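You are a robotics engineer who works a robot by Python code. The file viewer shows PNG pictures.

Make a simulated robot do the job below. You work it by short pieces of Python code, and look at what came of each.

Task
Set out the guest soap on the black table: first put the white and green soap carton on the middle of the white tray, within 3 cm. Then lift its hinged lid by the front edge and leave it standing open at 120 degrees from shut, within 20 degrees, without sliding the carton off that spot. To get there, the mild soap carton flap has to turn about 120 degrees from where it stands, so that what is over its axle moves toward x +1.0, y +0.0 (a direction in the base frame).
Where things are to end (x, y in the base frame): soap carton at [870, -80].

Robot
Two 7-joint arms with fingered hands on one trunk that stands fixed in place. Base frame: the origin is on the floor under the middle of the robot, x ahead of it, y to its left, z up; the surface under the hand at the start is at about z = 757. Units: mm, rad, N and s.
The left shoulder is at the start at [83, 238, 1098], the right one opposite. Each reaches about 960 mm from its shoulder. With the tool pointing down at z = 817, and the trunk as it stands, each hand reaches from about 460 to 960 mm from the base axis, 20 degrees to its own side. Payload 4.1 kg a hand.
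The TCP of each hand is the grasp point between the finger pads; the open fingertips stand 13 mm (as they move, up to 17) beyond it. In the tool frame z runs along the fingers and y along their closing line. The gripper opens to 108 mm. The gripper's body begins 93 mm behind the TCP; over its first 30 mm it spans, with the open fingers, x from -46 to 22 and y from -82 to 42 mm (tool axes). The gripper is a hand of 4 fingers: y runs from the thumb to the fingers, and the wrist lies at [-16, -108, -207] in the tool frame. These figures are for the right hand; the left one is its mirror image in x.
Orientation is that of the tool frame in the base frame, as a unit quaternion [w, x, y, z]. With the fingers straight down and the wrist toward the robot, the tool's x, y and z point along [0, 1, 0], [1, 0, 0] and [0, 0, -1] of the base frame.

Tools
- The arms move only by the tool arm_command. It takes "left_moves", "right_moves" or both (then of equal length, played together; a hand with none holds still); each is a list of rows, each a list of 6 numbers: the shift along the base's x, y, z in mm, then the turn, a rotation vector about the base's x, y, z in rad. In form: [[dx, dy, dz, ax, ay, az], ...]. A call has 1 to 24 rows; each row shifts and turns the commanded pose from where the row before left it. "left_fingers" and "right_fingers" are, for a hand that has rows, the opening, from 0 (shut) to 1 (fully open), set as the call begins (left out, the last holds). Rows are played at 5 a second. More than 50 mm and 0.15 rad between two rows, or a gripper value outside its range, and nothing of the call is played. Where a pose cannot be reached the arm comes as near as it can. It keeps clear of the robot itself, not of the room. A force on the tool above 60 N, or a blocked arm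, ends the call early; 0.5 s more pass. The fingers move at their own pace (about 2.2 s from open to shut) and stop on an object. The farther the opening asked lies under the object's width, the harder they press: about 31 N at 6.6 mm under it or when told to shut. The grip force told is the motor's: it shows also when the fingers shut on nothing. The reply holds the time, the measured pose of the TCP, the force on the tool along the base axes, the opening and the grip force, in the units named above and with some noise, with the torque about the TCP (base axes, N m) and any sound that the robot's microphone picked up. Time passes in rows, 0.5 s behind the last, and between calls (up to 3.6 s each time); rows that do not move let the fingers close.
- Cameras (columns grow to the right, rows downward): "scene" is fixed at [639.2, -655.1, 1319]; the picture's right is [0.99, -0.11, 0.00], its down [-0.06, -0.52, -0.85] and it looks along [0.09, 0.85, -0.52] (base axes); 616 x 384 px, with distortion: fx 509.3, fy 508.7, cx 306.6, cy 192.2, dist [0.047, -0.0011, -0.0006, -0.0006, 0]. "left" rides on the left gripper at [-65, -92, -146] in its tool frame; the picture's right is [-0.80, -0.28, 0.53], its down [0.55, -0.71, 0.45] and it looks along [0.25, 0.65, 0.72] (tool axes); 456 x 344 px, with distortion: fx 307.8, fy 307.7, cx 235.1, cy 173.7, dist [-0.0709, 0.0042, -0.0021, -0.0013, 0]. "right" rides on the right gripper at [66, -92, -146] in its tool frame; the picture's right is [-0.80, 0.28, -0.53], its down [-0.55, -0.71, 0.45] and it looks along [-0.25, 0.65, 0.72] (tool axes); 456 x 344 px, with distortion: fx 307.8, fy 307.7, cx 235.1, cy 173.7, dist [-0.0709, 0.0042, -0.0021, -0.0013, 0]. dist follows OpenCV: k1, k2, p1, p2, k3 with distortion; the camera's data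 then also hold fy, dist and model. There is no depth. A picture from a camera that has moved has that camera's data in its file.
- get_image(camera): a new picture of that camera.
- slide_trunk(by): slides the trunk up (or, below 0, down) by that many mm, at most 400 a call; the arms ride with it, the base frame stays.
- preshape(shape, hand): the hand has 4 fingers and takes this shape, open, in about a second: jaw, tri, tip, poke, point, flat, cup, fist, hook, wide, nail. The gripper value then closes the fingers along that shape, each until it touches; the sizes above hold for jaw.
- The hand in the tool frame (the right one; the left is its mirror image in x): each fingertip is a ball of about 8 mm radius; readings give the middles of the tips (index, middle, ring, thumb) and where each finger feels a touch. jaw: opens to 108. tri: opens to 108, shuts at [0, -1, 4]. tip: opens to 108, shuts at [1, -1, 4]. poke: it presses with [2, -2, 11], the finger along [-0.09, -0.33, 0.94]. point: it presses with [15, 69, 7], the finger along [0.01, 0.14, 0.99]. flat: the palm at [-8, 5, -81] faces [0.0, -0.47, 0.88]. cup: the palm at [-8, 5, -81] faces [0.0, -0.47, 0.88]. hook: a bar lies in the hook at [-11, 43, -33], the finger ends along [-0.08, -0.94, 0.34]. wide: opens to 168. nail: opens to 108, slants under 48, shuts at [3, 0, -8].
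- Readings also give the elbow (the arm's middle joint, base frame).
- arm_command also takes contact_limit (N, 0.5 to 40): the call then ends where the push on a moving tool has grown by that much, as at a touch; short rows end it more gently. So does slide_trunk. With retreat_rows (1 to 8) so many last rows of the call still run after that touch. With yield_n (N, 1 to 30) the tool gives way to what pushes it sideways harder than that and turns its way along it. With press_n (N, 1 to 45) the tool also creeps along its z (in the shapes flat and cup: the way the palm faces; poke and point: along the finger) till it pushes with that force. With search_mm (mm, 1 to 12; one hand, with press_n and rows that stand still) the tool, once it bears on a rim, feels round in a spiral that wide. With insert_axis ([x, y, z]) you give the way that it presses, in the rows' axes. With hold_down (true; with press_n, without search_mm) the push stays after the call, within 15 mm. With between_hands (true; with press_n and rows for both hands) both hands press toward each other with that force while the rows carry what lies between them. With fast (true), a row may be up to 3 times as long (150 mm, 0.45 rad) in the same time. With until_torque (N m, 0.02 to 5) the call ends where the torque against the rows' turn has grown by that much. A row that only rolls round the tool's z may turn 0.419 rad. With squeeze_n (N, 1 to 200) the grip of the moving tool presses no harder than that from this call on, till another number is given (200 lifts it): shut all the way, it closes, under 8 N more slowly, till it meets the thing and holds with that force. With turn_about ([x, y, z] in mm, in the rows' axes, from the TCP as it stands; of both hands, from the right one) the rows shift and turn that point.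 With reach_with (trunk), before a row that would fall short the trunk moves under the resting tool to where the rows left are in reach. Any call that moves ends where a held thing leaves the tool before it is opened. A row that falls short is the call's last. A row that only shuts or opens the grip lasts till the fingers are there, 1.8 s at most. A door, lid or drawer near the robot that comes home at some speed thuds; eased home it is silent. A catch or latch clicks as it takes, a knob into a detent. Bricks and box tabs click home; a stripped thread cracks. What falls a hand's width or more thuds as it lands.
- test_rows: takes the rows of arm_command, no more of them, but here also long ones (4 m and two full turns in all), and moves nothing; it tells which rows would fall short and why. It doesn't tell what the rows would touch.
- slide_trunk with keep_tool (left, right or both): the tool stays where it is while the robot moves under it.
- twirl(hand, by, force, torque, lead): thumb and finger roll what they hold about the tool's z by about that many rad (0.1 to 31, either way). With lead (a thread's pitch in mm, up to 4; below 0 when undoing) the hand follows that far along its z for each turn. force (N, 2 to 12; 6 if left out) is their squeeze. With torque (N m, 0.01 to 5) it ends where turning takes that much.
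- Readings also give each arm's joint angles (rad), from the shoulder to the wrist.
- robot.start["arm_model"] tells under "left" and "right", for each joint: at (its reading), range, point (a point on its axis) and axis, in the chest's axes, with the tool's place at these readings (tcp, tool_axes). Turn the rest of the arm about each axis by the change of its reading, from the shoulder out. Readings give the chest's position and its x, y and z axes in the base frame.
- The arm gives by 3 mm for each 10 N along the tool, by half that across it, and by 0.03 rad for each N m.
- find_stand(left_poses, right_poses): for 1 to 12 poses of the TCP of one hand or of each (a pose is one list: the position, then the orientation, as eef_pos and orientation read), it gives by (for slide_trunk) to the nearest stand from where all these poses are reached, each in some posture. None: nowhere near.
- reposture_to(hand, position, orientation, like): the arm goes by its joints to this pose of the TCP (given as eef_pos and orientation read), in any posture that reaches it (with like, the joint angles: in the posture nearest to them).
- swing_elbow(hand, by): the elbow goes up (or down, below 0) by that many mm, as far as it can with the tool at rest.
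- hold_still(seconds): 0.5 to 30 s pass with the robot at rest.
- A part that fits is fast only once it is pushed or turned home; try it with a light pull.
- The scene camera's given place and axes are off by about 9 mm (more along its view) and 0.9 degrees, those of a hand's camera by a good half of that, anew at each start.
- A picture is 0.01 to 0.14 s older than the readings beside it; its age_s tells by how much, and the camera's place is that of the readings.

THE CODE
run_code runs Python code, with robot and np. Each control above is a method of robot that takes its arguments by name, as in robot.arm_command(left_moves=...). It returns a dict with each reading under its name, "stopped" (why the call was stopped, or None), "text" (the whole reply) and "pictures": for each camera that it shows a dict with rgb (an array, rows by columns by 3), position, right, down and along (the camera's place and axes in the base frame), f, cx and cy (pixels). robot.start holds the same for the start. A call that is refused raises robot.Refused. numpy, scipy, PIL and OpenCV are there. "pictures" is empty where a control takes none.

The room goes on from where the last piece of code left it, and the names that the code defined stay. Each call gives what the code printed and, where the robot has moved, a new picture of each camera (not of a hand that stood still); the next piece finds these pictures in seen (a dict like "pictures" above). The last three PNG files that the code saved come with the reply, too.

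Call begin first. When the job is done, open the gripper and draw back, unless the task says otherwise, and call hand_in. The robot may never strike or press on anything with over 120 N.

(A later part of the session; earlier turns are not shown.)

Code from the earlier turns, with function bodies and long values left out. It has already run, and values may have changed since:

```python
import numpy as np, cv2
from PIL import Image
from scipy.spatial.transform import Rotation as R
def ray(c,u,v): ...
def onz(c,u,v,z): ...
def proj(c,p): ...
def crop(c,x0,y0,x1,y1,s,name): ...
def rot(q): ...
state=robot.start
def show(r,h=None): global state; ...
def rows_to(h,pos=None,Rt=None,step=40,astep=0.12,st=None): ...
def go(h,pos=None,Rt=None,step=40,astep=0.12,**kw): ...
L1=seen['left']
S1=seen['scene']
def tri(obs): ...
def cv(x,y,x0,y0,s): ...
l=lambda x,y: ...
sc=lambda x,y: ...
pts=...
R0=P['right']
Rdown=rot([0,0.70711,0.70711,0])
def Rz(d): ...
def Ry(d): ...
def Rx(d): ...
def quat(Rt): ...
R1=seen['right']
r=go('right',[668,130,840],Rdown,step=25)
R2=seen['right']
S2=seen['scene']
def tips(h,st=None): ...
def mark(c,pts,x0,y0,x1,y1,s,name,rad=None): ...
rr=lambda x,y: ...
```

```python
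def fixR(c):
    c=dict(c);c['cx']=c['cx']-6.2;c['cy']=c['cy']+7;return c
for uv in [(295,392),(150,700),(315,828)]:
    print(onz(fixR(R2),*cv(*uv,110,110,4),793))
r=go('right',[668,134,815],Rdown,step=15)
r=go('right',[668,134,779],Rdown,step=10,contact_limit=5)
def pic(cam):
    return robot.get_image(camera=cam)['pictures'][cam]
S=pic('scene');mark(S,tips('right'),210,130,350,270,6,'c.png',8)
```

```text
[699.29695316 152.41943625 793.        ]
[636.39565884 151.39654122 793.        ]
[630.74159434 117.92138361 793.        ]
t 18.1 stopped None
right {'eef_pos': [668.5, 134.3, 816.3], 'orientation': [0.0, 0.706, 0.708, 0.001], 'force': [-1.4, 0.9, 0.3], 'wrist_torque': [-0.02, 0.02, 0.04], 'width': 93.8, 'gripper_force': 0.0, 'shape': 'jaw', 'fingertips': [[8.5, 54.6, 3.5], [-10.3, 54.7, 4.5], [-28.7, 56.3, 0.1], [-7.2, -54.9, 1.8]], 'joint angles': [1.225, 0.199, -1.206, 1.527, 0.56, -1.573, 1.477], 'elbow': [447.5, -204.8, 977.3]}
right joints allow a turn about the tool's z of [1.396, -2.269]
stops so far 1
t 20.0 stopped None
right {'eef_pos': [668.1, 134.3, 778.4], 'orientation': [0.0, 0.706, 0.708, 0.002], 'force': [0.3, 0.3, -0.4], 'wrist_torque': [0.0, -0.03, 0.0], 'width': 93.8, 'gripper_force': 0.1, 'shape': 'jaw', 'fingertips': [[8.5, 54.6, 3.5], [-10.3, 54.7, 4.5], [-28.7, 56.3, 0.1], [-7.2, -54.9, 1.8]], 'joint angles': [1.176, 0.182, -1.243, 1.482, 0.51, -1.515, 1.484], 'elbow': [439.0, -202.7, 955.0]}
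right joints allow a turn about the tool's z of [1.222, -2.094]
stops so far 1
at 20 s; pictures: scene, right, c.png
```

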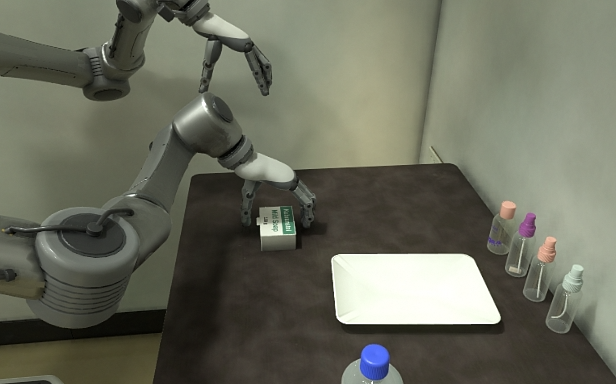

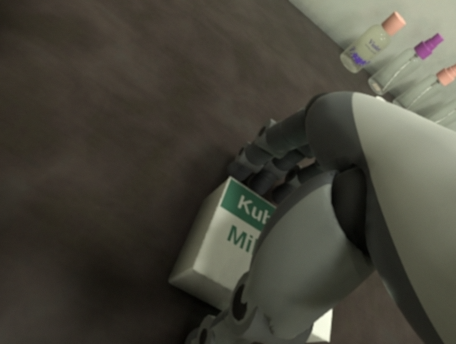

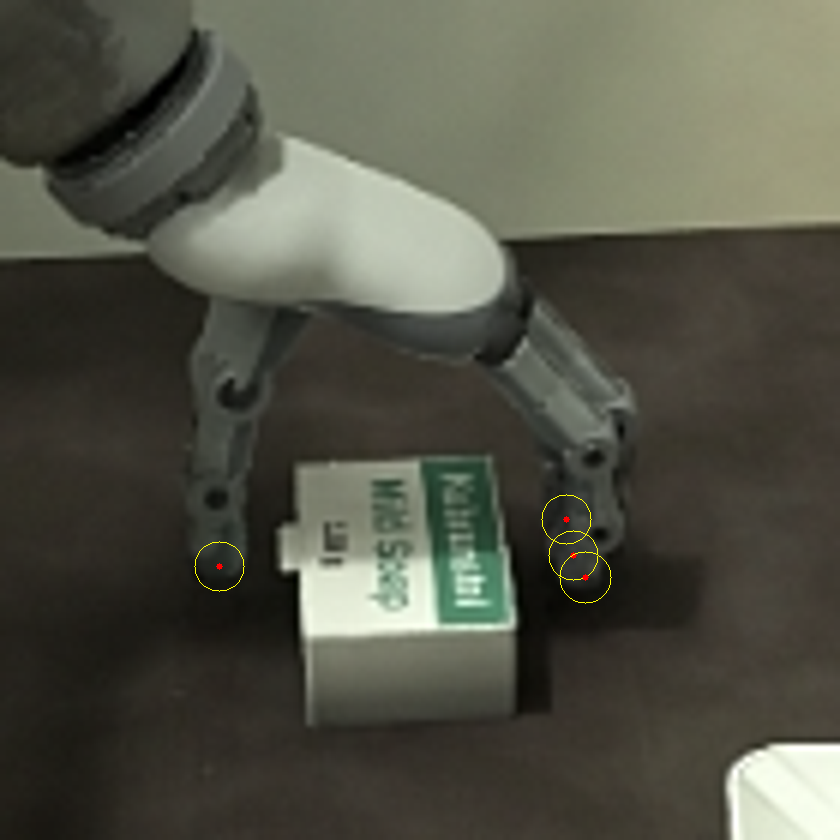

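```python
r=robot.arm_command(right_moves=[[0,2,0,0,0,0]]);
r=robot.arm_command(right_moves=[[0]*6]*8,right_fingers=0.0,squeeze_n=10);show(r,'right');print(r['text'])
S=pic('scene');mark(S,tips('right'),210,130,350,270,6,'c.png',8)
```

```text
t 23.8 stopped None
right {'eef_pos': [666.9, 136.5, 778.0], 'orientation': [0.0, 0.706, 0.708, 0.002], 'force': [-0.1, 0.5, 0.4], 'mean force': [0.18, -0.13, 0.24], 'wrist_torque': [0.02, 0.0, 0.0], 'width': 55.7, 'gripper_force': 10.5, 'shape': 'jaw', 'fingertips': [[9.2, 35.2, 4.0], [-9.8, 36.4, 4.8], [-26.7, 36.1, -0.1], [-4.5, -36.8, 3.3]], 'touch': [[9.4, 30.0, 3.9], [-9.9, 30.1, 4.4], [-26.4, 30.0, 1.2], [-3.4, -30.9, 2.6]], 'joint angles': [1.178, 0.176, -1.243, 1.477, 0.51, -1.515, 1.484], 'elbow': [442.1, -201.6, 954.6]}
right joints allow a turn about the tool's z of [1.222, -2.094]
stops so far 1
time: 23.8
left_eef_pos: [599.2, 330.9, 959.5]
left_orientation: [0.0, 0.708, 0.706, -0.002]
left_force: [0.4, 0.0, -0.8]
left_mean force: [-0.05, -0.15, 0.04]
left_wrist_torque: [0.01, 0.02, 0.01]
left_width: 108.0
left_gripper_force: 0.0
left_shape: jaw
left_fingertips: [[-8.7, 61.2, 3.2], [10.0, 62.1, 3.9], [27.8, 62.2, -0.1], [7.1, -61.0, 2.4]]
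left_joint angles: [0.642, 0.908, -0.185, 2.225, 0.864, -1.848, 0.789]
left_elbow: [298.6, 512.2, 939.9]
right_eef_pos: [666.9, 136.5, 778.0]
right_orientation: [0.0, 0.706, 0.708, 0.002]
right_force: [-0.1, 0.5, 0.4]
right_mean force: [0.18, -0.13, 0.24]
right_wrist_torque: [0.02, 0.0, 0.0]
right_width: 55.7
right_gripper_force: 10.5
right_shape: jaw
right_fingertips: [[9.2, 35.2, 4.0], [-9.8, 36.4, 4.8], [-26.7, 36.1, -0.1], [-4.5, -36.8, 3.3]]
right_touch: [[9.4, 30.0, 3.9], [-9.9, 30.1, 4.4], [-26.4, 30.0, 1.2], [-3.4, -30.9, 2.6]]
right_joint angles: [1.178, 0.176, -1.243, 1.477, 0.51, -1.515, 1.484]
right_elbow: [442.1, -201.6, 954.6]
right joints allow a turn about the tool's z of: [1.222, -2.094]
trunk travel left (down, up): [-601.0, 339.0]
chest position: [4.3, 1.9, 1096.7]
chest axes: [[1.0, 0.0, -0.0043], [0.0, 1.0, -0.0018], [0.0043, 0.0018, 1.0]]
stops so far: 1
at 24 s; pictures: scene, right, c.png
```

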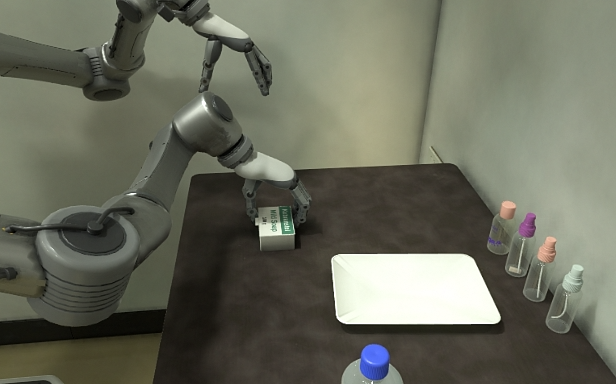

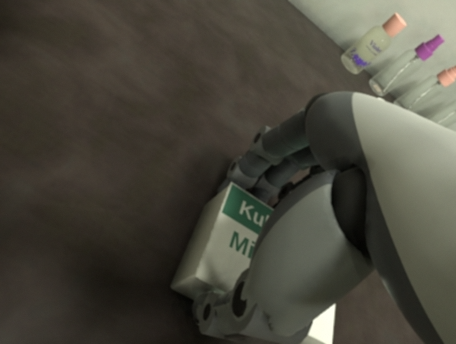

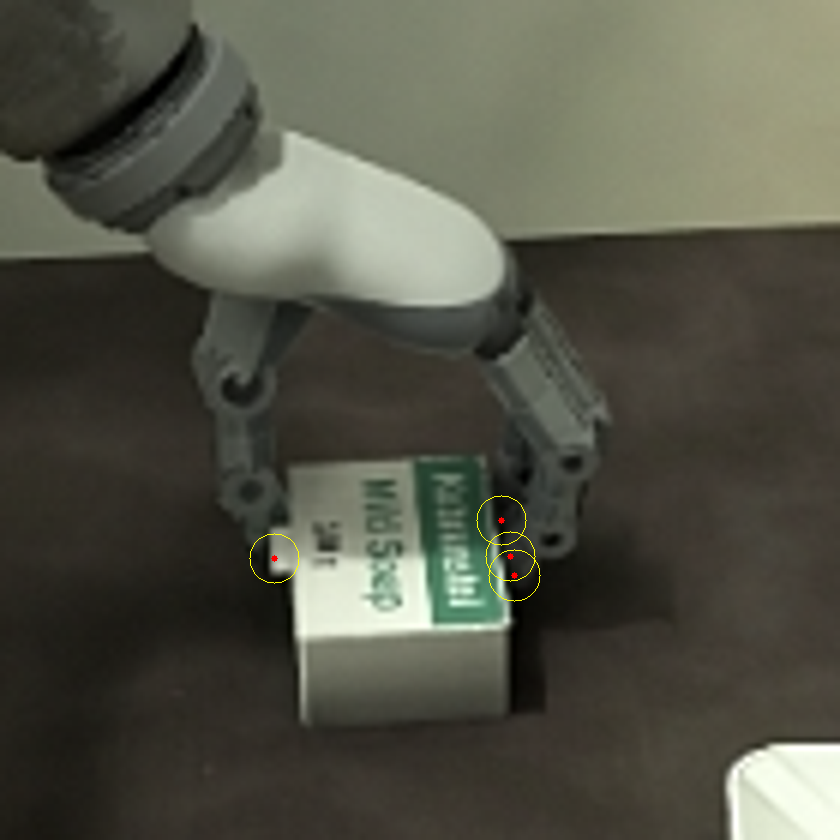

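```python
r=go('right',[667,136.5,840],step=10)
r=robot.hold_still(seconds=2);show(r,'right')
S=pic('scene');mark(S,tips('right'),210,100,350,270,5,'c.png',6)
```

```text
t 25.7 stopped None
right {'eef_pos': [668.5, 136.2, 841.0], 'orientation': [0.0, 0.706, 0.708, 0.002], 'force': [1.3, 0.3, -1.3], 'wrist_torque': [0.06, 0.0, 0.02], 'width': 55.2, 'gripper_force': 10.0, 'shape': 'jaw', 'fingertips': [[9.2, 35.2, 4.0], [-9.8, 36.4, 4.8], [-26.7, 36.1, -0.1], [-3.7, -36.6, 1.6]], 'touch': [[9.1, 28.9, 4.0], [-10.2, 29.3, 4.1], [-27.3, 29.8, 0.5], [-4.1, -31.6, 2.7]], 'joint angles': [1.257, 0.202, -1.173, 1.545, 0.588, -1.609, 1.464], 'elbow': [454.1, -201.8, 989.2]}
right joints allow a turn about the tool's z of [1.396, -2.269]
stops so far 1
t 27.7 stopped None
right {'eef_pos': [668.1, 136.6, 840.9], 'orientation': [0.0, 0.706, 0.708, 0.002], 'force': [0.1, -0.6, -0.2], 'mean force': [0.11, -0.11, -1.03], 'wrist_torque': [0.05, 0.0, -0.01], 'width': 55.2, 'gripper_force': 9.9, 'shape': 'jaw', 'fingertips': [[9.2, 35.2, 4.0], [-9.4, 34.3, 4.2], [-26.7, 36.1, -0.1], [-3.6, -37.8, 2.1]], 'touch': [[8.9, 29.0, 3.5], [-9.5, 29.4, 3.7], [-27.1, 29.9, -0.8], [-4.3, -31.9, 1.9]], 'joint angles': [1.257, 0.201, -1.173, 1.545, 0.588, -1.611, 1.466], 'elbow': [454.1, -201.8, 989.2]}
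stops so far 1
at 28 s; pictures: scene, right, c.png
```

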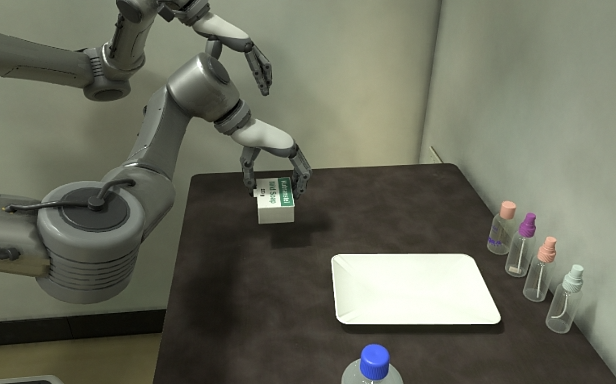

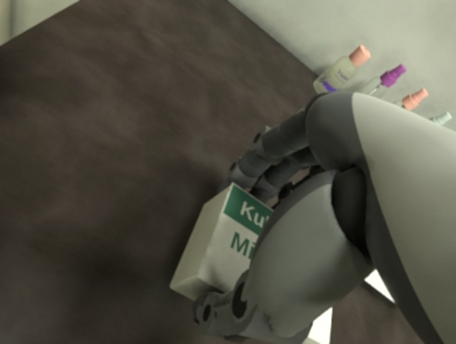

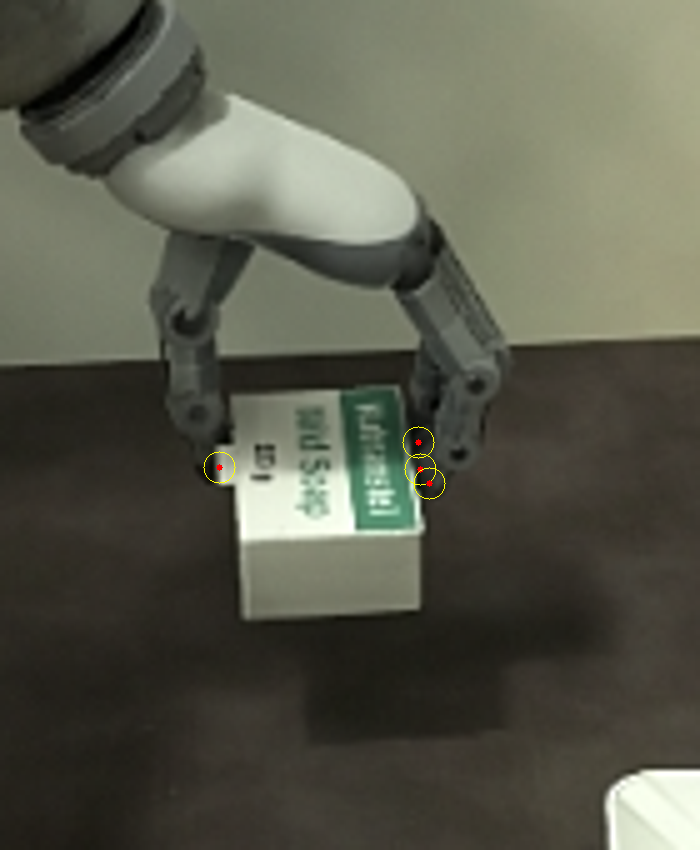

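```python
r=go('right',[871,-49,840],Rdown,step=20)
r=go('right',[871,-49,805],Rdown,step=10)
S=pic('scene');mark(S,list(tips('right'))+[np.array([870,-80,760.])],320,170,520,340,5,'c.png')
```

```text
t 31.2 stopped None
right {'eef_pos': [872.3, -50.1, 839.7], 'orientation': [-0.001, 0.709, 0.705, -0.001], 'force': [0.1, -0.4, -1.8], 'wrist_torque': [0.06, 0.0, -0.01], 'width': 55.9, 'gripper_force': 9.7, 'shape': 'jaw', 'fingertips': [[9.2, 35.2, 4.0], [-9.4, 34.3, 4.2], [-27.2, 35.0, 0.2], [-3.5, -37.2, 3.1]], 'touch': [[7.7, 29.3, 3.9], [-9.1, 29.8, 3.6], [-26.8, 30.2, -0.2], [-3.6, -31.5, 2.9]], 'joint angles': [1.328, 0.34, -1.107, 0.934, 0.803, -1.129, 0.934], 'elbow': [466.2, -244.4, 1029.5]}
right joints allow a turn about the tool's z of [0.524, -0.698]
stops so far 1
t 33.2 stopped None
right {'eef_pos': [871.3, -47.7, 804.8], 'orientation': [-0.001, 0.707, 0.708, -0.001], 'force': [0.6, -0.3, -0.8], 'wrist_torque': [0.05, 0.02, 0.03], 'width': 55.7, 'gripper_force': 10.3, 'shape': 'jaw', 'fingertips': [[9.2, 35.2, 4.0], [-9.4, 34.3, 4.2], [-26.7, 35.7, -0.3], [-3.5, -37.2, 3.1]], 'touch': [[9.4, 28.3, 4.0], [-8.8, 30.6, 3.9], [-27.3, 30.1, 0.5], [-3.8, -30.8, 2.6]], 'joint angles': [1.288, 0.312, -1.119, 0.897, 0.773, -1.077, 0.932], 'elbow': [463.3, -241.3, 1014.3]}
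right joints allow a turn about the tool's z of [0.524, -0.698]
stops so far 1
at 33 s; pictures: scene, right, c.png
```

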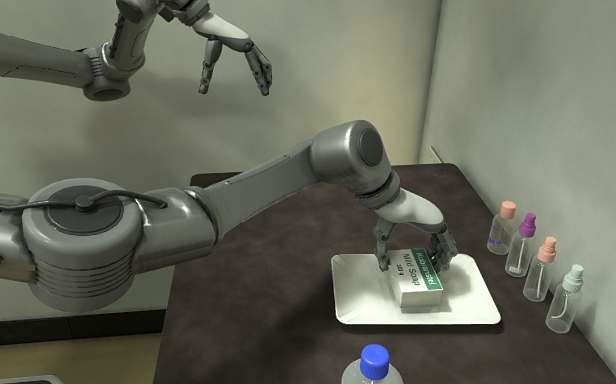

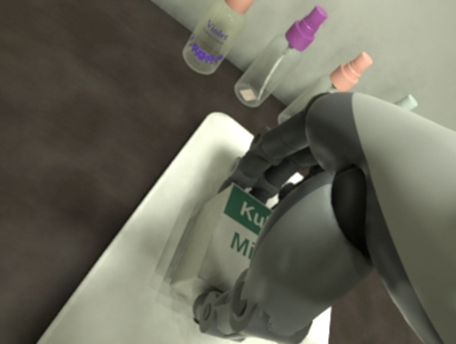

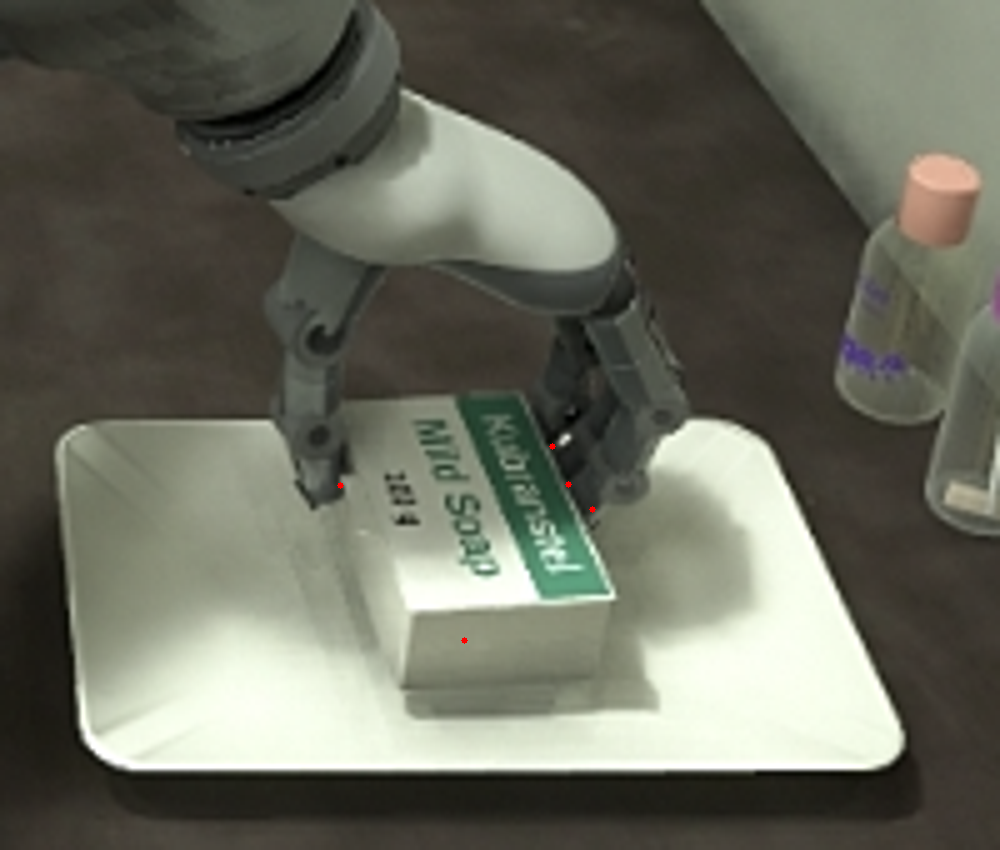

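```python
r=robot.arm_command(right_moves=[[-0.3,-0.5,-5,0,0,0]]*2+[[0,0,-2,0,0,0]]*10,contact_limit=3);show(r,'right')
r=robot.hold_still(seconds=1.5);show(r,'right')
S=pic('scene');mark(S,list(tips('right'))+[np.array([870,-80,760.])],320,170,520,340,5,'c.png')
```

```text
t 35.2 stopped stopped in row 7 (right hand): the force on the tool changed by as much as was asked; the commanded pose now lies on the row's line, as far along as the tool got
right {'eef_pos': [869.8, -50.4, 789.6], 'orientation': [-0.001, 0.707, 0.708, -0.002], 'force': [-0.7, 0.0, -0.2], 'wrist_torque': [-0.03, 0.06, 0.01], 'width': 55.7, 'gripper_force': 9.8, 'shape': 'jaw', 'fingertips': [[8.3, 35.2, 5.1], [-9.4, 34.3, 4.2], [-26.7, 35.7, -0.3], [-3.5, -37.2, 3.1]], 'touch': [[8.8, 29.2, 6.3], [-9.1, 29.3, 4.1], [-27.2, 30.6, 0.4], [-3.9, -30.9, 3.3]], 'joint angles': [1.271, 0.302, -1.124, 0.878, 0.759, -1.056, 0.932], 'elbow': [459.5, -235.0, 1005.6]}
right joints allow a turn about the tool's z of [0.524, -0.698]
stops so far 1
stopped in row 7 (right hand) the force on the tool changed by as much as was asked; the commanded pose now lies on the row's line, as far along as the tool got
t 36.7 stopped None
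right {'eef_pos': [869.7, -50.2, 789.4], 'orientation': [-0.001, 0.707, 0.708, -0.002], 'force': [0.3, -0.7, 0.0], 'mean force': [0.15, 0.19, 0.26], 'wrist_torque': [-0.02, -0.01, 0.0], 'width': 55.8, 'gripper_force': 9.8, 'shape': 'jaw', 'fingertips': [[8.3, 35.2, 5.1], [-9.4, 34.3, 4.2], [-26.7, 35.7, -0.3], [-3.5, -37.2, 3.1]], 'touch': [[8.5, 28.7, 4.3], [-8.8, 29.8, 3.8], [-27.8, 30.0, 0.0], [-4.6, -31.1, 3.1]], 'joint angles': [1.271, 0.302, -1.124, 0.878, 0.759, -1.056, 0.932], 'elbow': [459.5, -235.0, 1005.6]}
stops so far 1
at 37 s; pictures: scene, right, c.png
```

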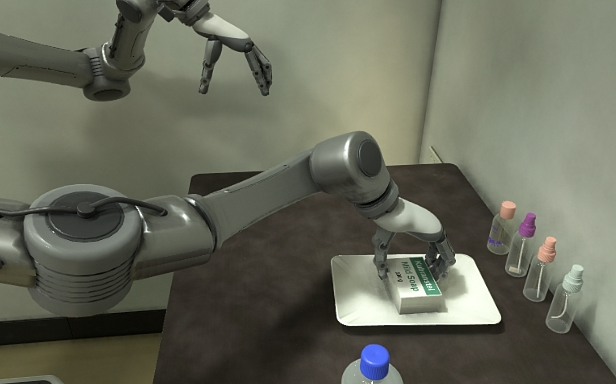

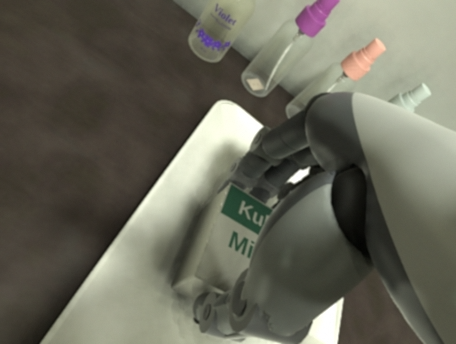

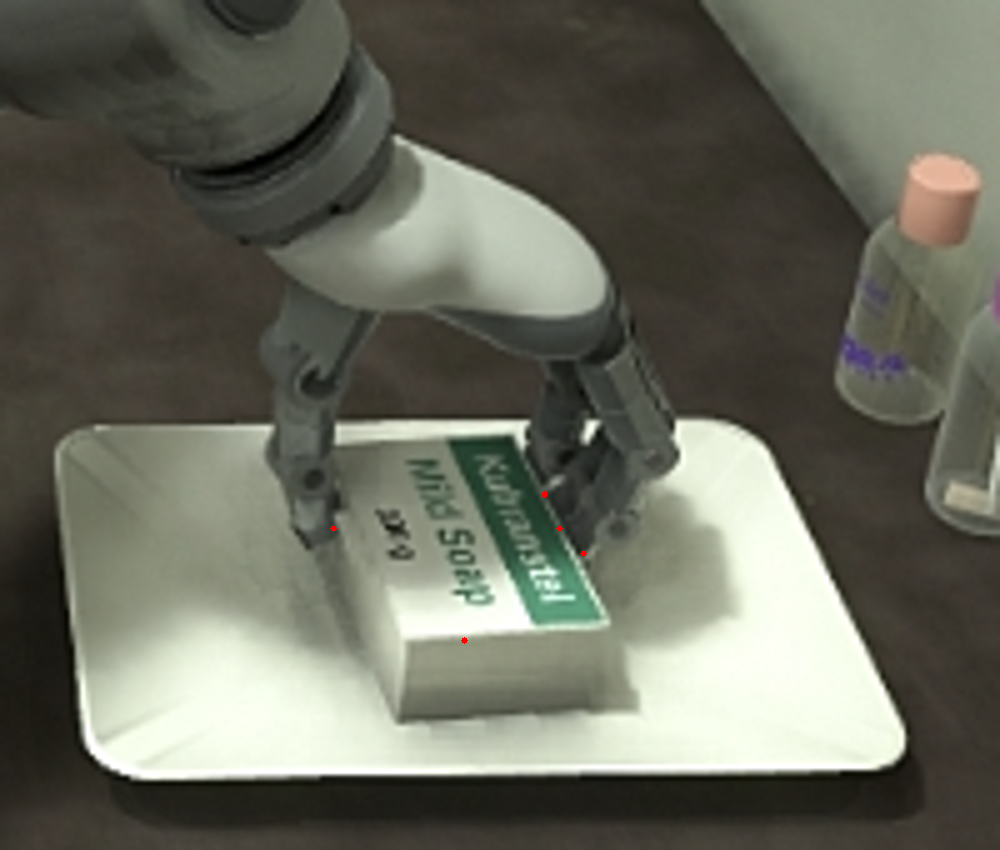

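```python
Sa=S
r=robot.arm_command(right_moves=[[0,0,4,0,0,0]]*2);show(r,'right')
S=pic('scene')
def outline(c,box,thr=120):
    g=cv2.cvtColor(np.array(c['rgb'],np.uint8),cv2.COLOR_RGB2GRAY)
    x0,y0,x1,y1=box
    G=cv2.resize(g[y0:y1,x0:x1],None,fx=4,fy=4,interpolation=cv2.INTER_CUBIC)
    cs,_=cv2.findContours((G>thr).astype(np.uint8),cv2.RETR_EXTERNAL,cv2.CHAIN_APPROX_NONE)
    cc=max(cs,key=cv2.contourArea)[:,0]
    return (cc+.5)/4-.5+[x0,y0]
oS=outline(S1,(320,245,510,335),150); oR=outline(R0,(15,48,205,215),170)
for z in [765,770,775,780,785]:
    a=np.array([onz(S1,u,v,z)[:2] for u,v in oS[::4]],np.float32);b=np.array([onz(fixR(R0),u,v,z)[:2] for u,v in oR[::4]],np.float32)
    print(z,[np.round(x,1) for x in cv2.minAreaRect(a)],[np.round(x,1) for x in cv2.minAreaRect(b)])
for c in (S1,Sa,S):
    o=outline(c,(320,300,510,335),150)
    print([round(o[np.abs(o[:,0]-u)<.3][:,1].max(),2) for u in (350,400,450,490)])
```

```text
t 37.6 stopped None
right {'eef_pos': [870.4, -50.0, 795.6], 'orientation': [-0.001, 0.707, 0.708, -0.001], 'force': [-0.4, -0.2, -1.2], 'wrist_torque': [0.03, 0.02, 0.0], 'width': 55.9, 'gripper_force': 9.2, 'shape': 'jaw', 'fingertips': [[8.7, 34.8, 4.0], [-9.4, 34.3, 4.2], [-26.7, 35.7, -0.3], [-3.5, -37.2, 3.1]], 'touch': [[9.0, 29.3, 3.6], [-9.8, 30.5, 4.4], [-27.0, 30.0, -0.2], [-3.8, -32.0, 2.5]], 'joint angles': [1.276, 0.309, -1.115, 0.894, 0.761, -1.07, 0.932], 'elbow': [460.7, -241.4, 1010.1]}
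right joints allow a turn about the tool's z of [0.524, -0.698]
stops so far 1
765 [array([870.6, -57.6]), array([164.2, 245.2]), np.float64(84.1)] [array([888.4, -71.6]), array([169.3, 260.3]), np.float64(85.7)]
770 [array([868.5, -63. ]), array([162.7, 243. ]), np.float64(84.1)] [array([884.1, -72.4]), array([167.1, 257. ]), np.float64(85.7)]
775 [array([866.4, -68.4]), array([161.2, 240.8]), np.float64(84.1)] [array([879.8, -73.2]), array([165. , 253.6]), np.float64(85.7)]
780 [array([864.3, -73.8]), array([159.7, 238.6]), np.float64(84.1)] [array([875.5, -74. ]), array([162.8, 250.3]), np.float64(85.7)]
785 [array([862.2, -79.2]), array([158.2, 236.4]), np.float64(84.1)] [array([871.2, -74.8]), array([160.6, 247. ]), np.float64(85.7)]
[np.float64(323.38), np.float64(323.62), np.float64(323.62), np.float64(323.38)]
[np.float64(325.38), np.float64(324.38), np.float64(324.12), np.float64(323.38)]
[np.float64(325.38), np.float64(324.38), np.float64(324.12), np.float64(323.38)]
at 38 s; pictures: scene, right
```

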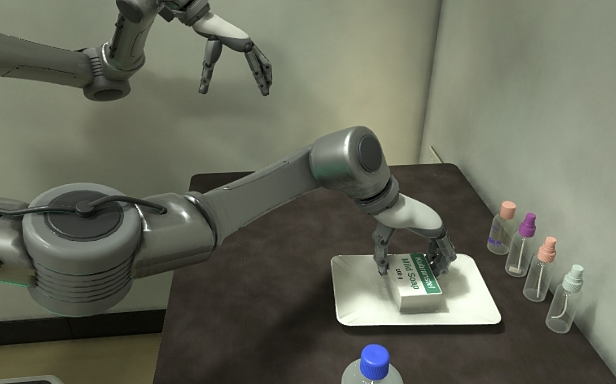

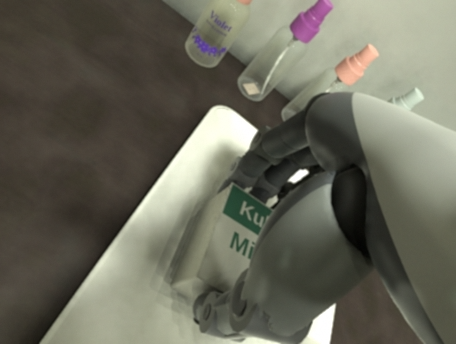

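```python
for uv in [(408,641),(610,627),(515,435),(335,443)]:
    print(onz(Sa,*cv(*uv,320,170,5),804.5).round(1))
print(onz(Sa,*cv(398,720,320,170,5),768.5).round(1))
for uv in [(248,462),(600,445),(558,157),(230,174)]:
    print(onz(S1,*sc(*uv),793).round(1))
crop(S,320,230,520,340,6,'a.png')
crop(seen['right'],30,90,350,344,3,'b.png')
```

```text
[ 835.3 -124.4  804.5]
[ 895.  -124.8  804.5]
[894.6 -35.9 804.5]
[836.5 -33.7 804.5]
[ 837.  -119.7  768.5]
[638.2  64.5 793. ]
[699.4  62.7 793. ]
[699.9 155.7 793. ]
[637.9 156.7 793. ]
at 38 s; pictures: a.png, b.png
```

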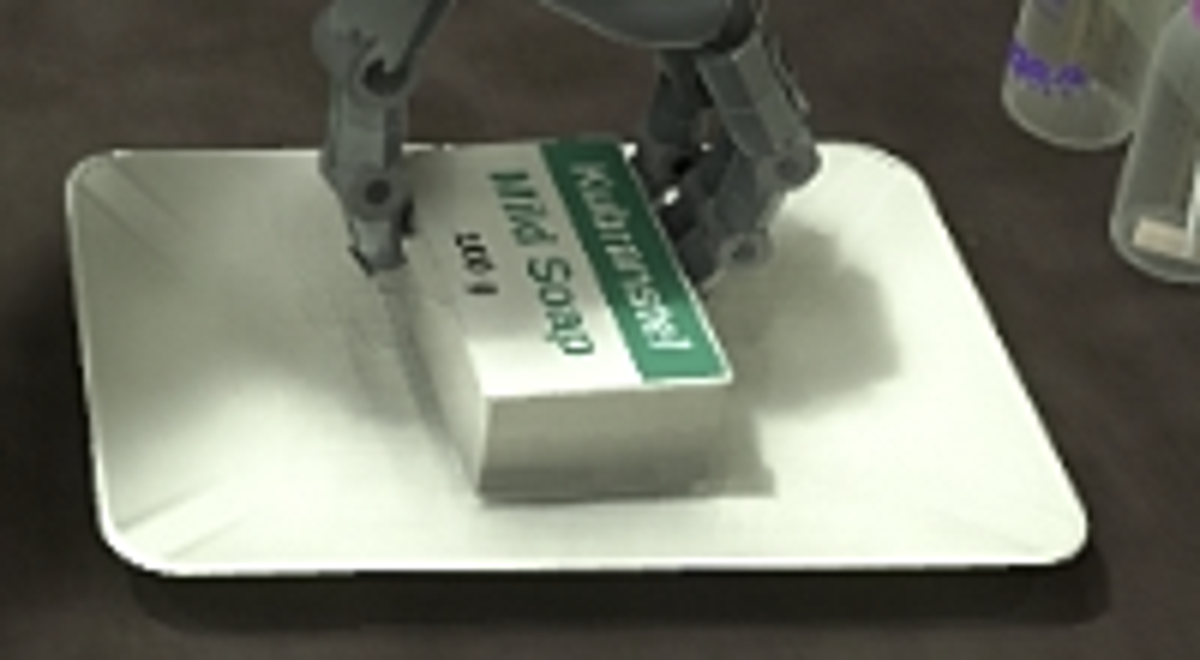

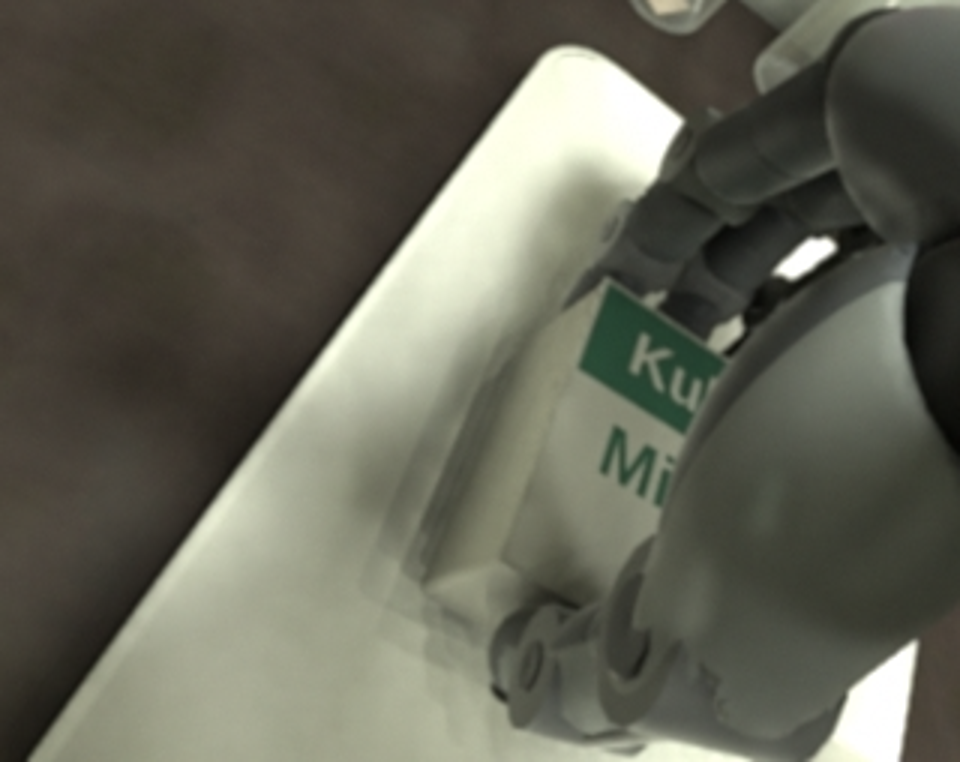

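```python
r=robot.arm_command(right_moves=[[0,5/3,0,0,0,np.radians(-4.5)/3]]*3,turn_about=[-1,-31,0]);show(r,'right')
r=robot.arm_command(right_moves=[[0,0,-1.5,0,0,0]]*14,contact_limit=2.5);show(r,'right')
r=robot.hold_still(seconds=1.5);show(r,'right')
S=pic('scene');crop(S,320,230,520,340,6,'a.png')
o=outline(S,(320,300,510,335),150)
print([round(o[np.abs(o[:,0]-u)<.3][:,1].max(),2) for u in (350,400,450,490)])
```

```text
t 38.7 stopped None
right {'eef_pos': [872.1, -44.8, 797.6], 'orientation': [0.001, 0.734, 0.68, -0.002], 'force': [-0.1, 1.1, -1.5], 'wrist_torque': [0.04, -0.04, -0.02], 'width': 55.9, 'gripper_force': 10.0, 'shape': 'jaw', 'fingertips': [[8.7, 34.8, 4.0], [-9.4, 34.3, 4.2], [-26.7, 35.7, -0.3], [-3.5, -37.2, 3.1]], 'touch': [[9.1, 29.4, 3.5], [-9.2, 29.8, 3.8], [-26.9, 30.1, 0.0], [-3.3, -32.0, 2.9]], 'joint angles': [1.292, 0.271, -1.121, 0.841, 0.731, -1.098, 1.005], 'elbow': [461.9, -223.5, 1010.4]}
right joints allow a turn about the tool's z of [0.349, -0.698]
stops so far 1
t 40.8 stopped stopped in row 8 (right hand): the force on the tool changed by as much as was asked; the commanded pose now lies on the row's line, as far along as the tool got
right {'eef_pos': [871.3, -45.4, 790.0], 'orientation': [0.001, 0.733, 0.68, -0.002], 'force': [-0.3, -0.3, -1.1], 'wrist_torque': [0.01, 0.01, -0.03], 'width': 55.9, 'gripper_force': 9.9, 'shape': 'jaw', 'fingertips': [[8.7, 34.8, 4.0], [-9.4, 34.3, 4.2], [-28.4, 36.3, -0.1], [-3.5, -37.2, 3.1]], 'touch': [[9.5, 29.0, 4.1], [-8.6, 29.8, 4.0], [-28.1, 30.1, 0.1], [-4.6, -31.6, 2.9]], 'joint angles': [1.283, 0.262, -1.122, 0.827, 0.724, -1.084, 1.004], 'elbow': [461.9, -221.1, 1006.1]}
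right joints allow a turn about the tool's z of [0.349, -0.698]
stops so far 1
stopped in row 8 (right hand) the force on the tool changed by as much as was asked; the commanded pose now lies on the row's line, as far along as the tool got
t 42.3 stopped None
right {'eef_pos': [871.3, -45.4, 790.1], 'orientation': [0.001, 0.733, 0.68, -0.002], 'force': [0.3, 0.3, -0.5], 'mean force': [-0.02, -0.22, -0.34], 'wrist_torque': [0.01, 0.01, 0.0], 'width': 55.9, 'gripper_force': 10.2, 'shape': 'jaw', 'fingertips': [[8.7, 34.8, 4.0], [-9.4, 34.3, 4.2], [-26.7, 35.3, 0.5], [-3.5, -37.2, 3.1]], 'touch': [[9.7, 28.7, 3.8], [-8.8, 30.2, 4.4], [-26.9, 30.5, 0.7], [-4.3, -31.4, 2.9]], 'joint angles': [1.283, 0.264, -1.122, 0.827, 0.724, -1.084, 1.004], 'elbow': [462.3, -222.5, 1008.9]}
stops so far 1
[np.float64(325.38), np.float64(324.38), np.float64(324.12), np.float64(323.38)]
at 42 s; pictures: scene, right, a.png
```

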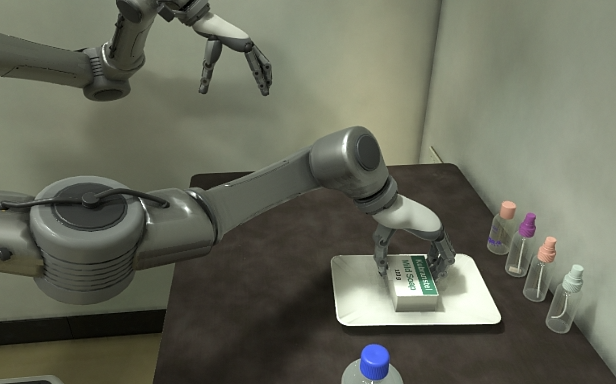

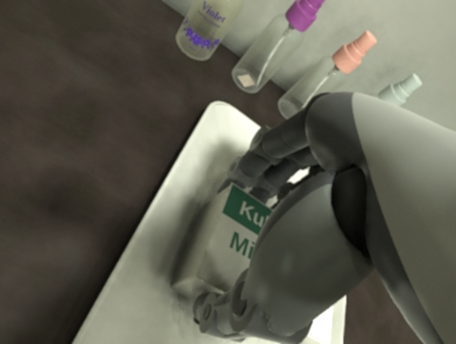

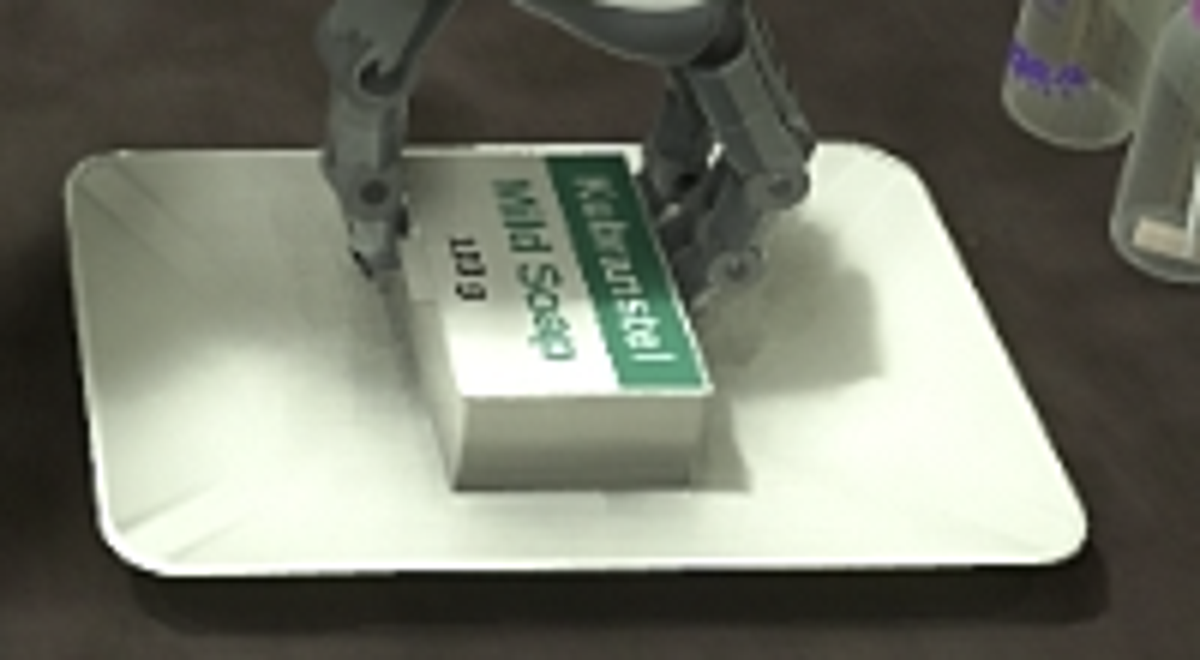

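```python
r=robot.arm_command(right_moves=[[0,0,-0.4,0,0,0]]*2+[[0]*6]*4);show(r,'right')
r=robot.arm_command(right_moves=[[0]*6]*5,right_fingers=0.85);show(r,'right')
S=pic('scene');crop(S,320,230,520,340,6,'a.png')
r=robot.arm_command(right_moves=[[0,0,12,0,0,0]]*6);show(r,'right')
```

```text
t 44.0 stopped None
right {'eef_pos': [871.5, -45.3, 789.6], 'orientation': [0.001, 0.733, 0.68, -0.002], 'force': [0.5, -0.2, 1.6], 'mean force': [0.46, -0.06, 2.14], 'wrist_torque': [-0.01, -0.03, 0.03], 'width': 55.9, 'gripper_force': 10.1, 'shape': 'jaw', 'fingertips': [[8.7, 34.8, 4.0], [-9.4, 34.3, 4.2], [-27.1, 36.5, 0.6], [-3.5, -37.2, 3.1]], 'touch': [[9.0, 28.5, 4.5], [-8.5, 29.4, 3.9], [-27.6, 30.0, 0.0], [-3.8, -30.8, 3.6]], 'joint angles': [1.283, 0.26, -1.124, 0.82, 0.724, -1.08, 1.002], 'elbow': [462.0, -220.7, 1007.8]}
right joints allow a turn about the tool's z of [0.349, -0.698]
stops so far 1
t 46.4 stopped None
right {'eef_pos': [872.1, -45.0, 789.0], 'orientation': [0.001, 0.733, 0.68, -0.002], 'force': [-0.3, 0.4, -0.2], 'mean force': [0.1, -0.14, 0.62], 'wrist_torque': [-0.01, 0.0, -0.03], 'width': 91.8, 'gripper_force': 0.0, 'shape': 'jaw', 'fingertips': [[9.4, 52.5, 4.1], [-9.2, 53.9, 3.5], [-27.8, 53.8, 0.1], [-5.4, -53.6, 2.6]], 'joint angles': [1.283, 0.26, -1.124, 0.822, 0.724, -1.08, 1.002], 'elbow': [462.0, -220.7, 1007.8]}
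right joints allow a turn about the tool's z of [0.349, -0.698]
stops so far 1
t 48.0 stopped None
right {'eef_pos': [871.0, -45.0, 860.0], 'orientation': [0.001, 0.734, 0.68, -0.002], 'force': [-0.1, -0.3, 0.1], 'wrist_torque': [-0.02, -0.03, 0.01], 'width': 91.9, 'gripper_force': 0.1, 'shape': 'jaw', 'fingertips': [[9.4, 52.5, 4.1], [-9.2, 53.9, 3.5], [-27.8, 53.8, 0.1], [-5.4, -53.6, 2.6]], 'joint angles': [1.347, 0.312, -1.059, 0.916, 0.754, -1.206, 0.979], 'elbow': [468.2, -231.8, 1037.3]}
right joints allow a turn about the tool's z of [0.524, -0.873]
stops so far 1
at 48 s; pictures: scene, right, a.png
```

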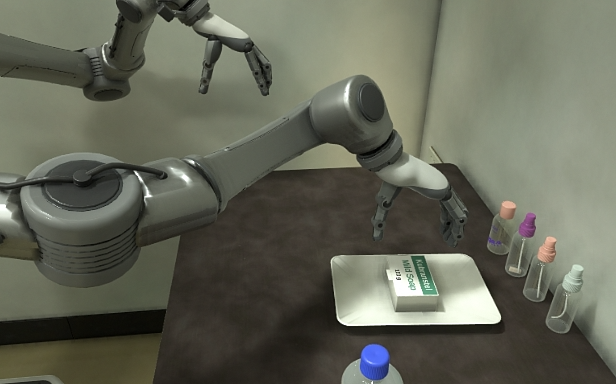

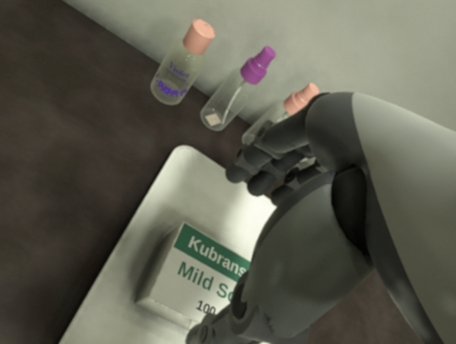

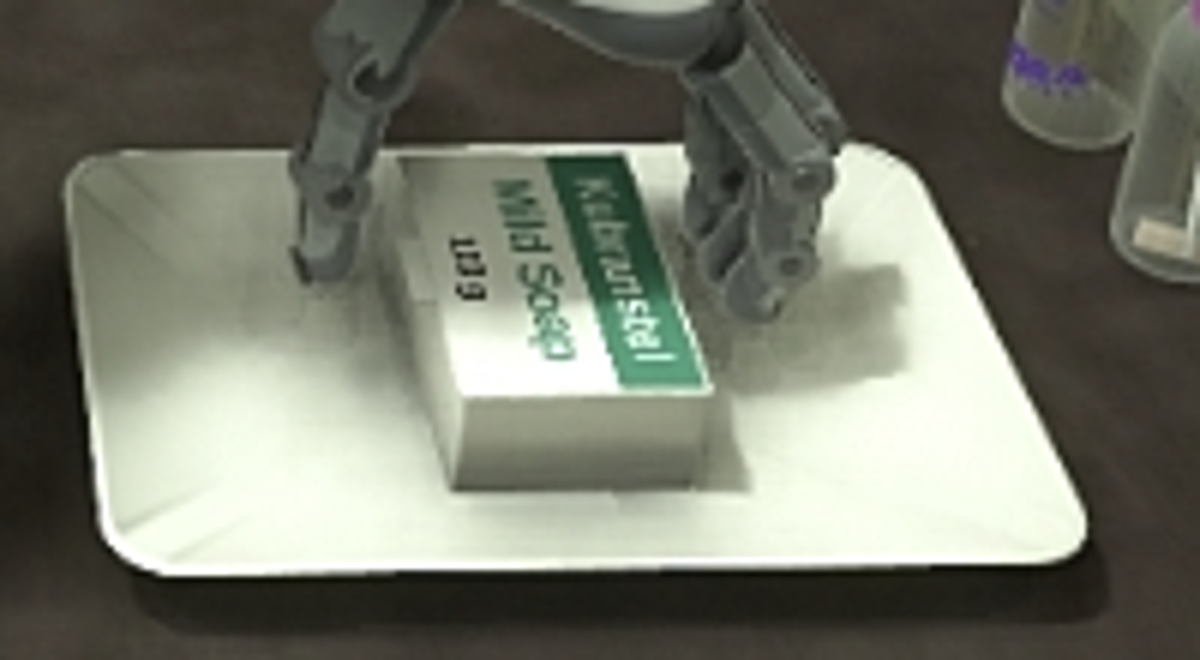

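```python
S3=seen['scene'];R3=seen['right']
yaw=-4.4
Rp=Rz(yaw)*Ry(-58)*Rdown
C=np.array([868.1,-76.1,804.5])
ex=Rz(yaw).apply([1,0,0]);ey=Rz(yaw).apply([0,1,0]);ez=np.array([0,0,1.])
H=C+30.5*ex
th=np.array([-4,-42,3.])
way=[(np.array([780,-70,900.]),Rz(yaw)*Rdown)]
for P_ in [H-110*ex+40*ez,H-110*ex-12*ez,H-69*ex-12*ez,H-45*ex+40*ez,H+55*ez,H+25*ex+52*ez]:
    way.append((P_-Rp.apply(th),Rp))
p=np.array(state['right_eef_pos']);Rc=rot(state['right_orientation']);rows=[]
for w,Rw in way:
    rows.append(list(w-p)+list((Rw*Rc.inv()).as_rotvec()));p=w;Rc=Rw
print(robot.test_rows(right_moves=rows)['text'])
print([w.round() for w,_ in way])
```

```text
every row is in reach
right fingertips at the last pose, as now bent (base frame): [[976.0, -72.0, 937.0], [975.0, -89.0, 938.0], [970.0, -108.0, 940.0], [918.0, -82.0, 848.0]]
[array([780., -70., 900.]), array([809., -68., 882.]), array([809., -68., 830.]), array([850., -71., 830.]), array([874., -73., 882.]), array([918., -76., 897.]), array([943., -78., 894.])]
at 48 s; pictures: scene
```

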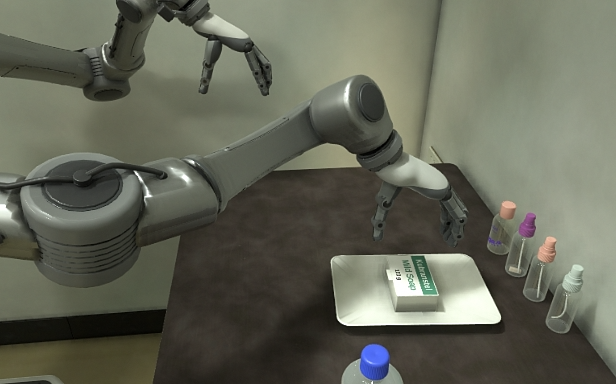

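```python
r=go('right',[800,-68,915],Rz(yaw)*Rdown,step=25,right_fingers=0.65)
r=go('right',[800,-68,915],Rz(yaw)*Ry(-30)*Rdown,astep=0.08)
if not r['stopped']: r=go('right',[800,-68,905],Rp,astep=0.08)
S=pic('scene');mark(S,tips('right'),220,140,480,340,4,'a.png',6)
```

```text
t 49.3 stopped None
right {'eef_pos': [800.5, -69.2, 916.9], 'orientation': [0.002, 0.733, 0.68, -0.001], 'force': [0.2, -0.4, -0.1], 'wrist_torque': [0.0, 0.01, 0.01], 'width': 68.9, 'gripper_force': 0.0, 'shape': 'jaw', 'fingertips': [[9.4, 42.5, 4.1], [-10.3, 43.1, 4.9], [-26.5, 43.6, 0.3], [-3.8, -42.3, 3.1]], 'joint angles': [1.283, 0.524, -0.993, 1.424, 0.745, -1.471, 1.127], 'elbow': [460.8, -316.5, 1039.2]}
right joints allow a turn about the tool's z of [1.222, -1.571]
stops so far 1
t 51.2 stopped None
right {'eef_pos': [798.9, -68.6, 912.6], 'orientation': [0.187, 0.709, 0.656, 0.179], 'force': [-0.4, -0.7, -0.6], 'wrist_torque': [-0.02, 0.01, -0.01], 'width': 70.6, 'gripper_force': 0.1, 'shape': 'jaw', 'fingertips': [[8.9, 43.5, 4.4], [-9.2, 42.8, 4.0], [-26.5, 43.6, 0.3], [-5.3, -43.1, 3.2]], 'joint angles': [1.101, 0.583, -1.117, 1.66, 0.084, -1.33, 1.433], 'elbow': [430.7, -359.1, 980.2]}
right joints allow a turn about the tool's z of [2.443, -1.222]
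stops so far 1
t 53.0 stopped None
right {'eef_pos': [800.2, -65.5, 906.3], 'orientation': [0.356, 0.643, 0.594, 0.328], 'force': [1.1, -1.2, 0.0], 'wrist_torque': [0.0, 0.0, 0.0], 'width': 70.7, 'gripper_force': 0.0, 'shape': 'jaw', 'fingertips': [[8.9, 43.5, 4.4], [-9.2, 42.8, 4.0], [-26.5, 43.6, 0.3], [-5.3, -43.1, 3.2]], 'joint angles': [0.981, 0.553, -1.243, 1.529, -0.604, -1.243, 1.772], 'elbow': [409.1, -359.7, 929.8]}
right joints allow a turn about the tool's z of [2.269, -6.283]
stops so far 1
at 53 s; pictures: scene, right, a.png
```

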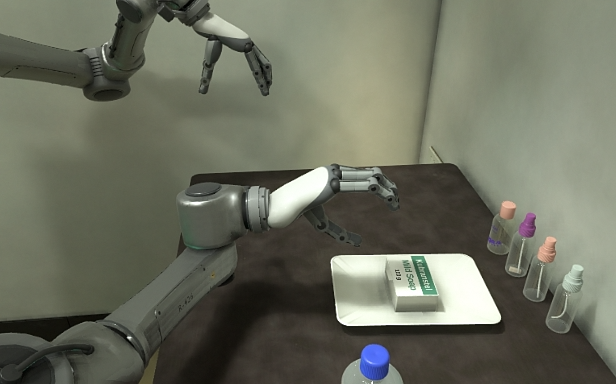

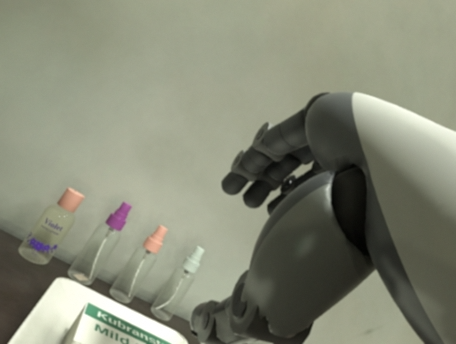

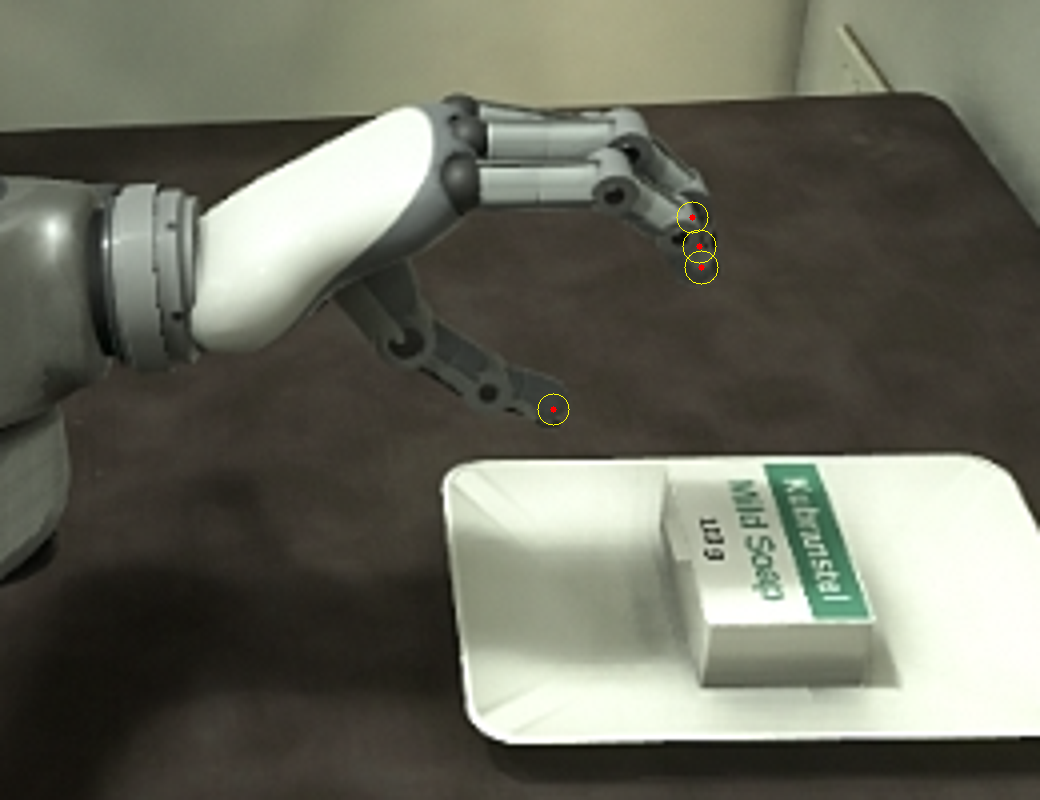

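```python
def fk(h,q,st=None):
    st=st or state
    m=robot.start['arm_model'][h]
    pts=np.array(m['point'],float);ax=np.array(m['axis'],float);tcp=np.array(m['tcp'],float);ta=np.array(m['tool_axes'],float)
    for i in range(7):
        Ri=R.from_rotvec(ax[i]/np.linalg.norm(ax[i])*(q[i]-m['at'][i]));o=pts[i].copy()
        pts[i+1:]=Ri.apply(pts[i+1:]-o)+o if i<6 else pts[i+1:]
        if i<6: ax[i+1:]=Ri.apply(ax[i+1:])
        tcp=Ri.apply(tcp-o)+o;ta=Ri.apply(ta)
    A=np.array(st['chest axes']);c=np.array(st['chest position'])
    return pts@A+c,ax@A,tcp@A+c,ta@A
pp,aa,tcp,ta=fk('right',state['right_joint angles'])
print(pp.round(),aa.round(2),tcp.round(),sep='\n')
S=seen['scene']
ex_pts=[pp[5]+aa[5]*k for k in (-100,-50,0,50,100)]
mark(S,list(pp[3:])+ex_pts,0,130,400,384,3,'a.png')
mark(S2,[fk('right',[1.251, 0.22, -1.182, 1.567, 0.588, -1.611, 1.475])[0][i] for i in range(3,7)],0,30,400,330,3,'b.png')
```

```text
[[  70. -165. 1094.]
 [  88. -235. 1103.]
 [ 180. -281. 1053.]
 [ 408. -359.  930.]
 [ 476. -278.  900.]
 [ 563.  -63.  927.]
 [ 618.  -67.  932.]]
[[ 0.   -0.96  0.3 ]
 [-0.56 -0.25 -0.79]
 [ 0.8  -0.4  -0.44]
 [ 0.46 -0.05  0.89]
 [ 0.41  0.9  -0.16]
 [-0.07  0.21  0.98]
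 [ 0.99 -0.08  0.09]]
[797. -65. 909.]
at 53 s; pictures: a.png, b.png
```

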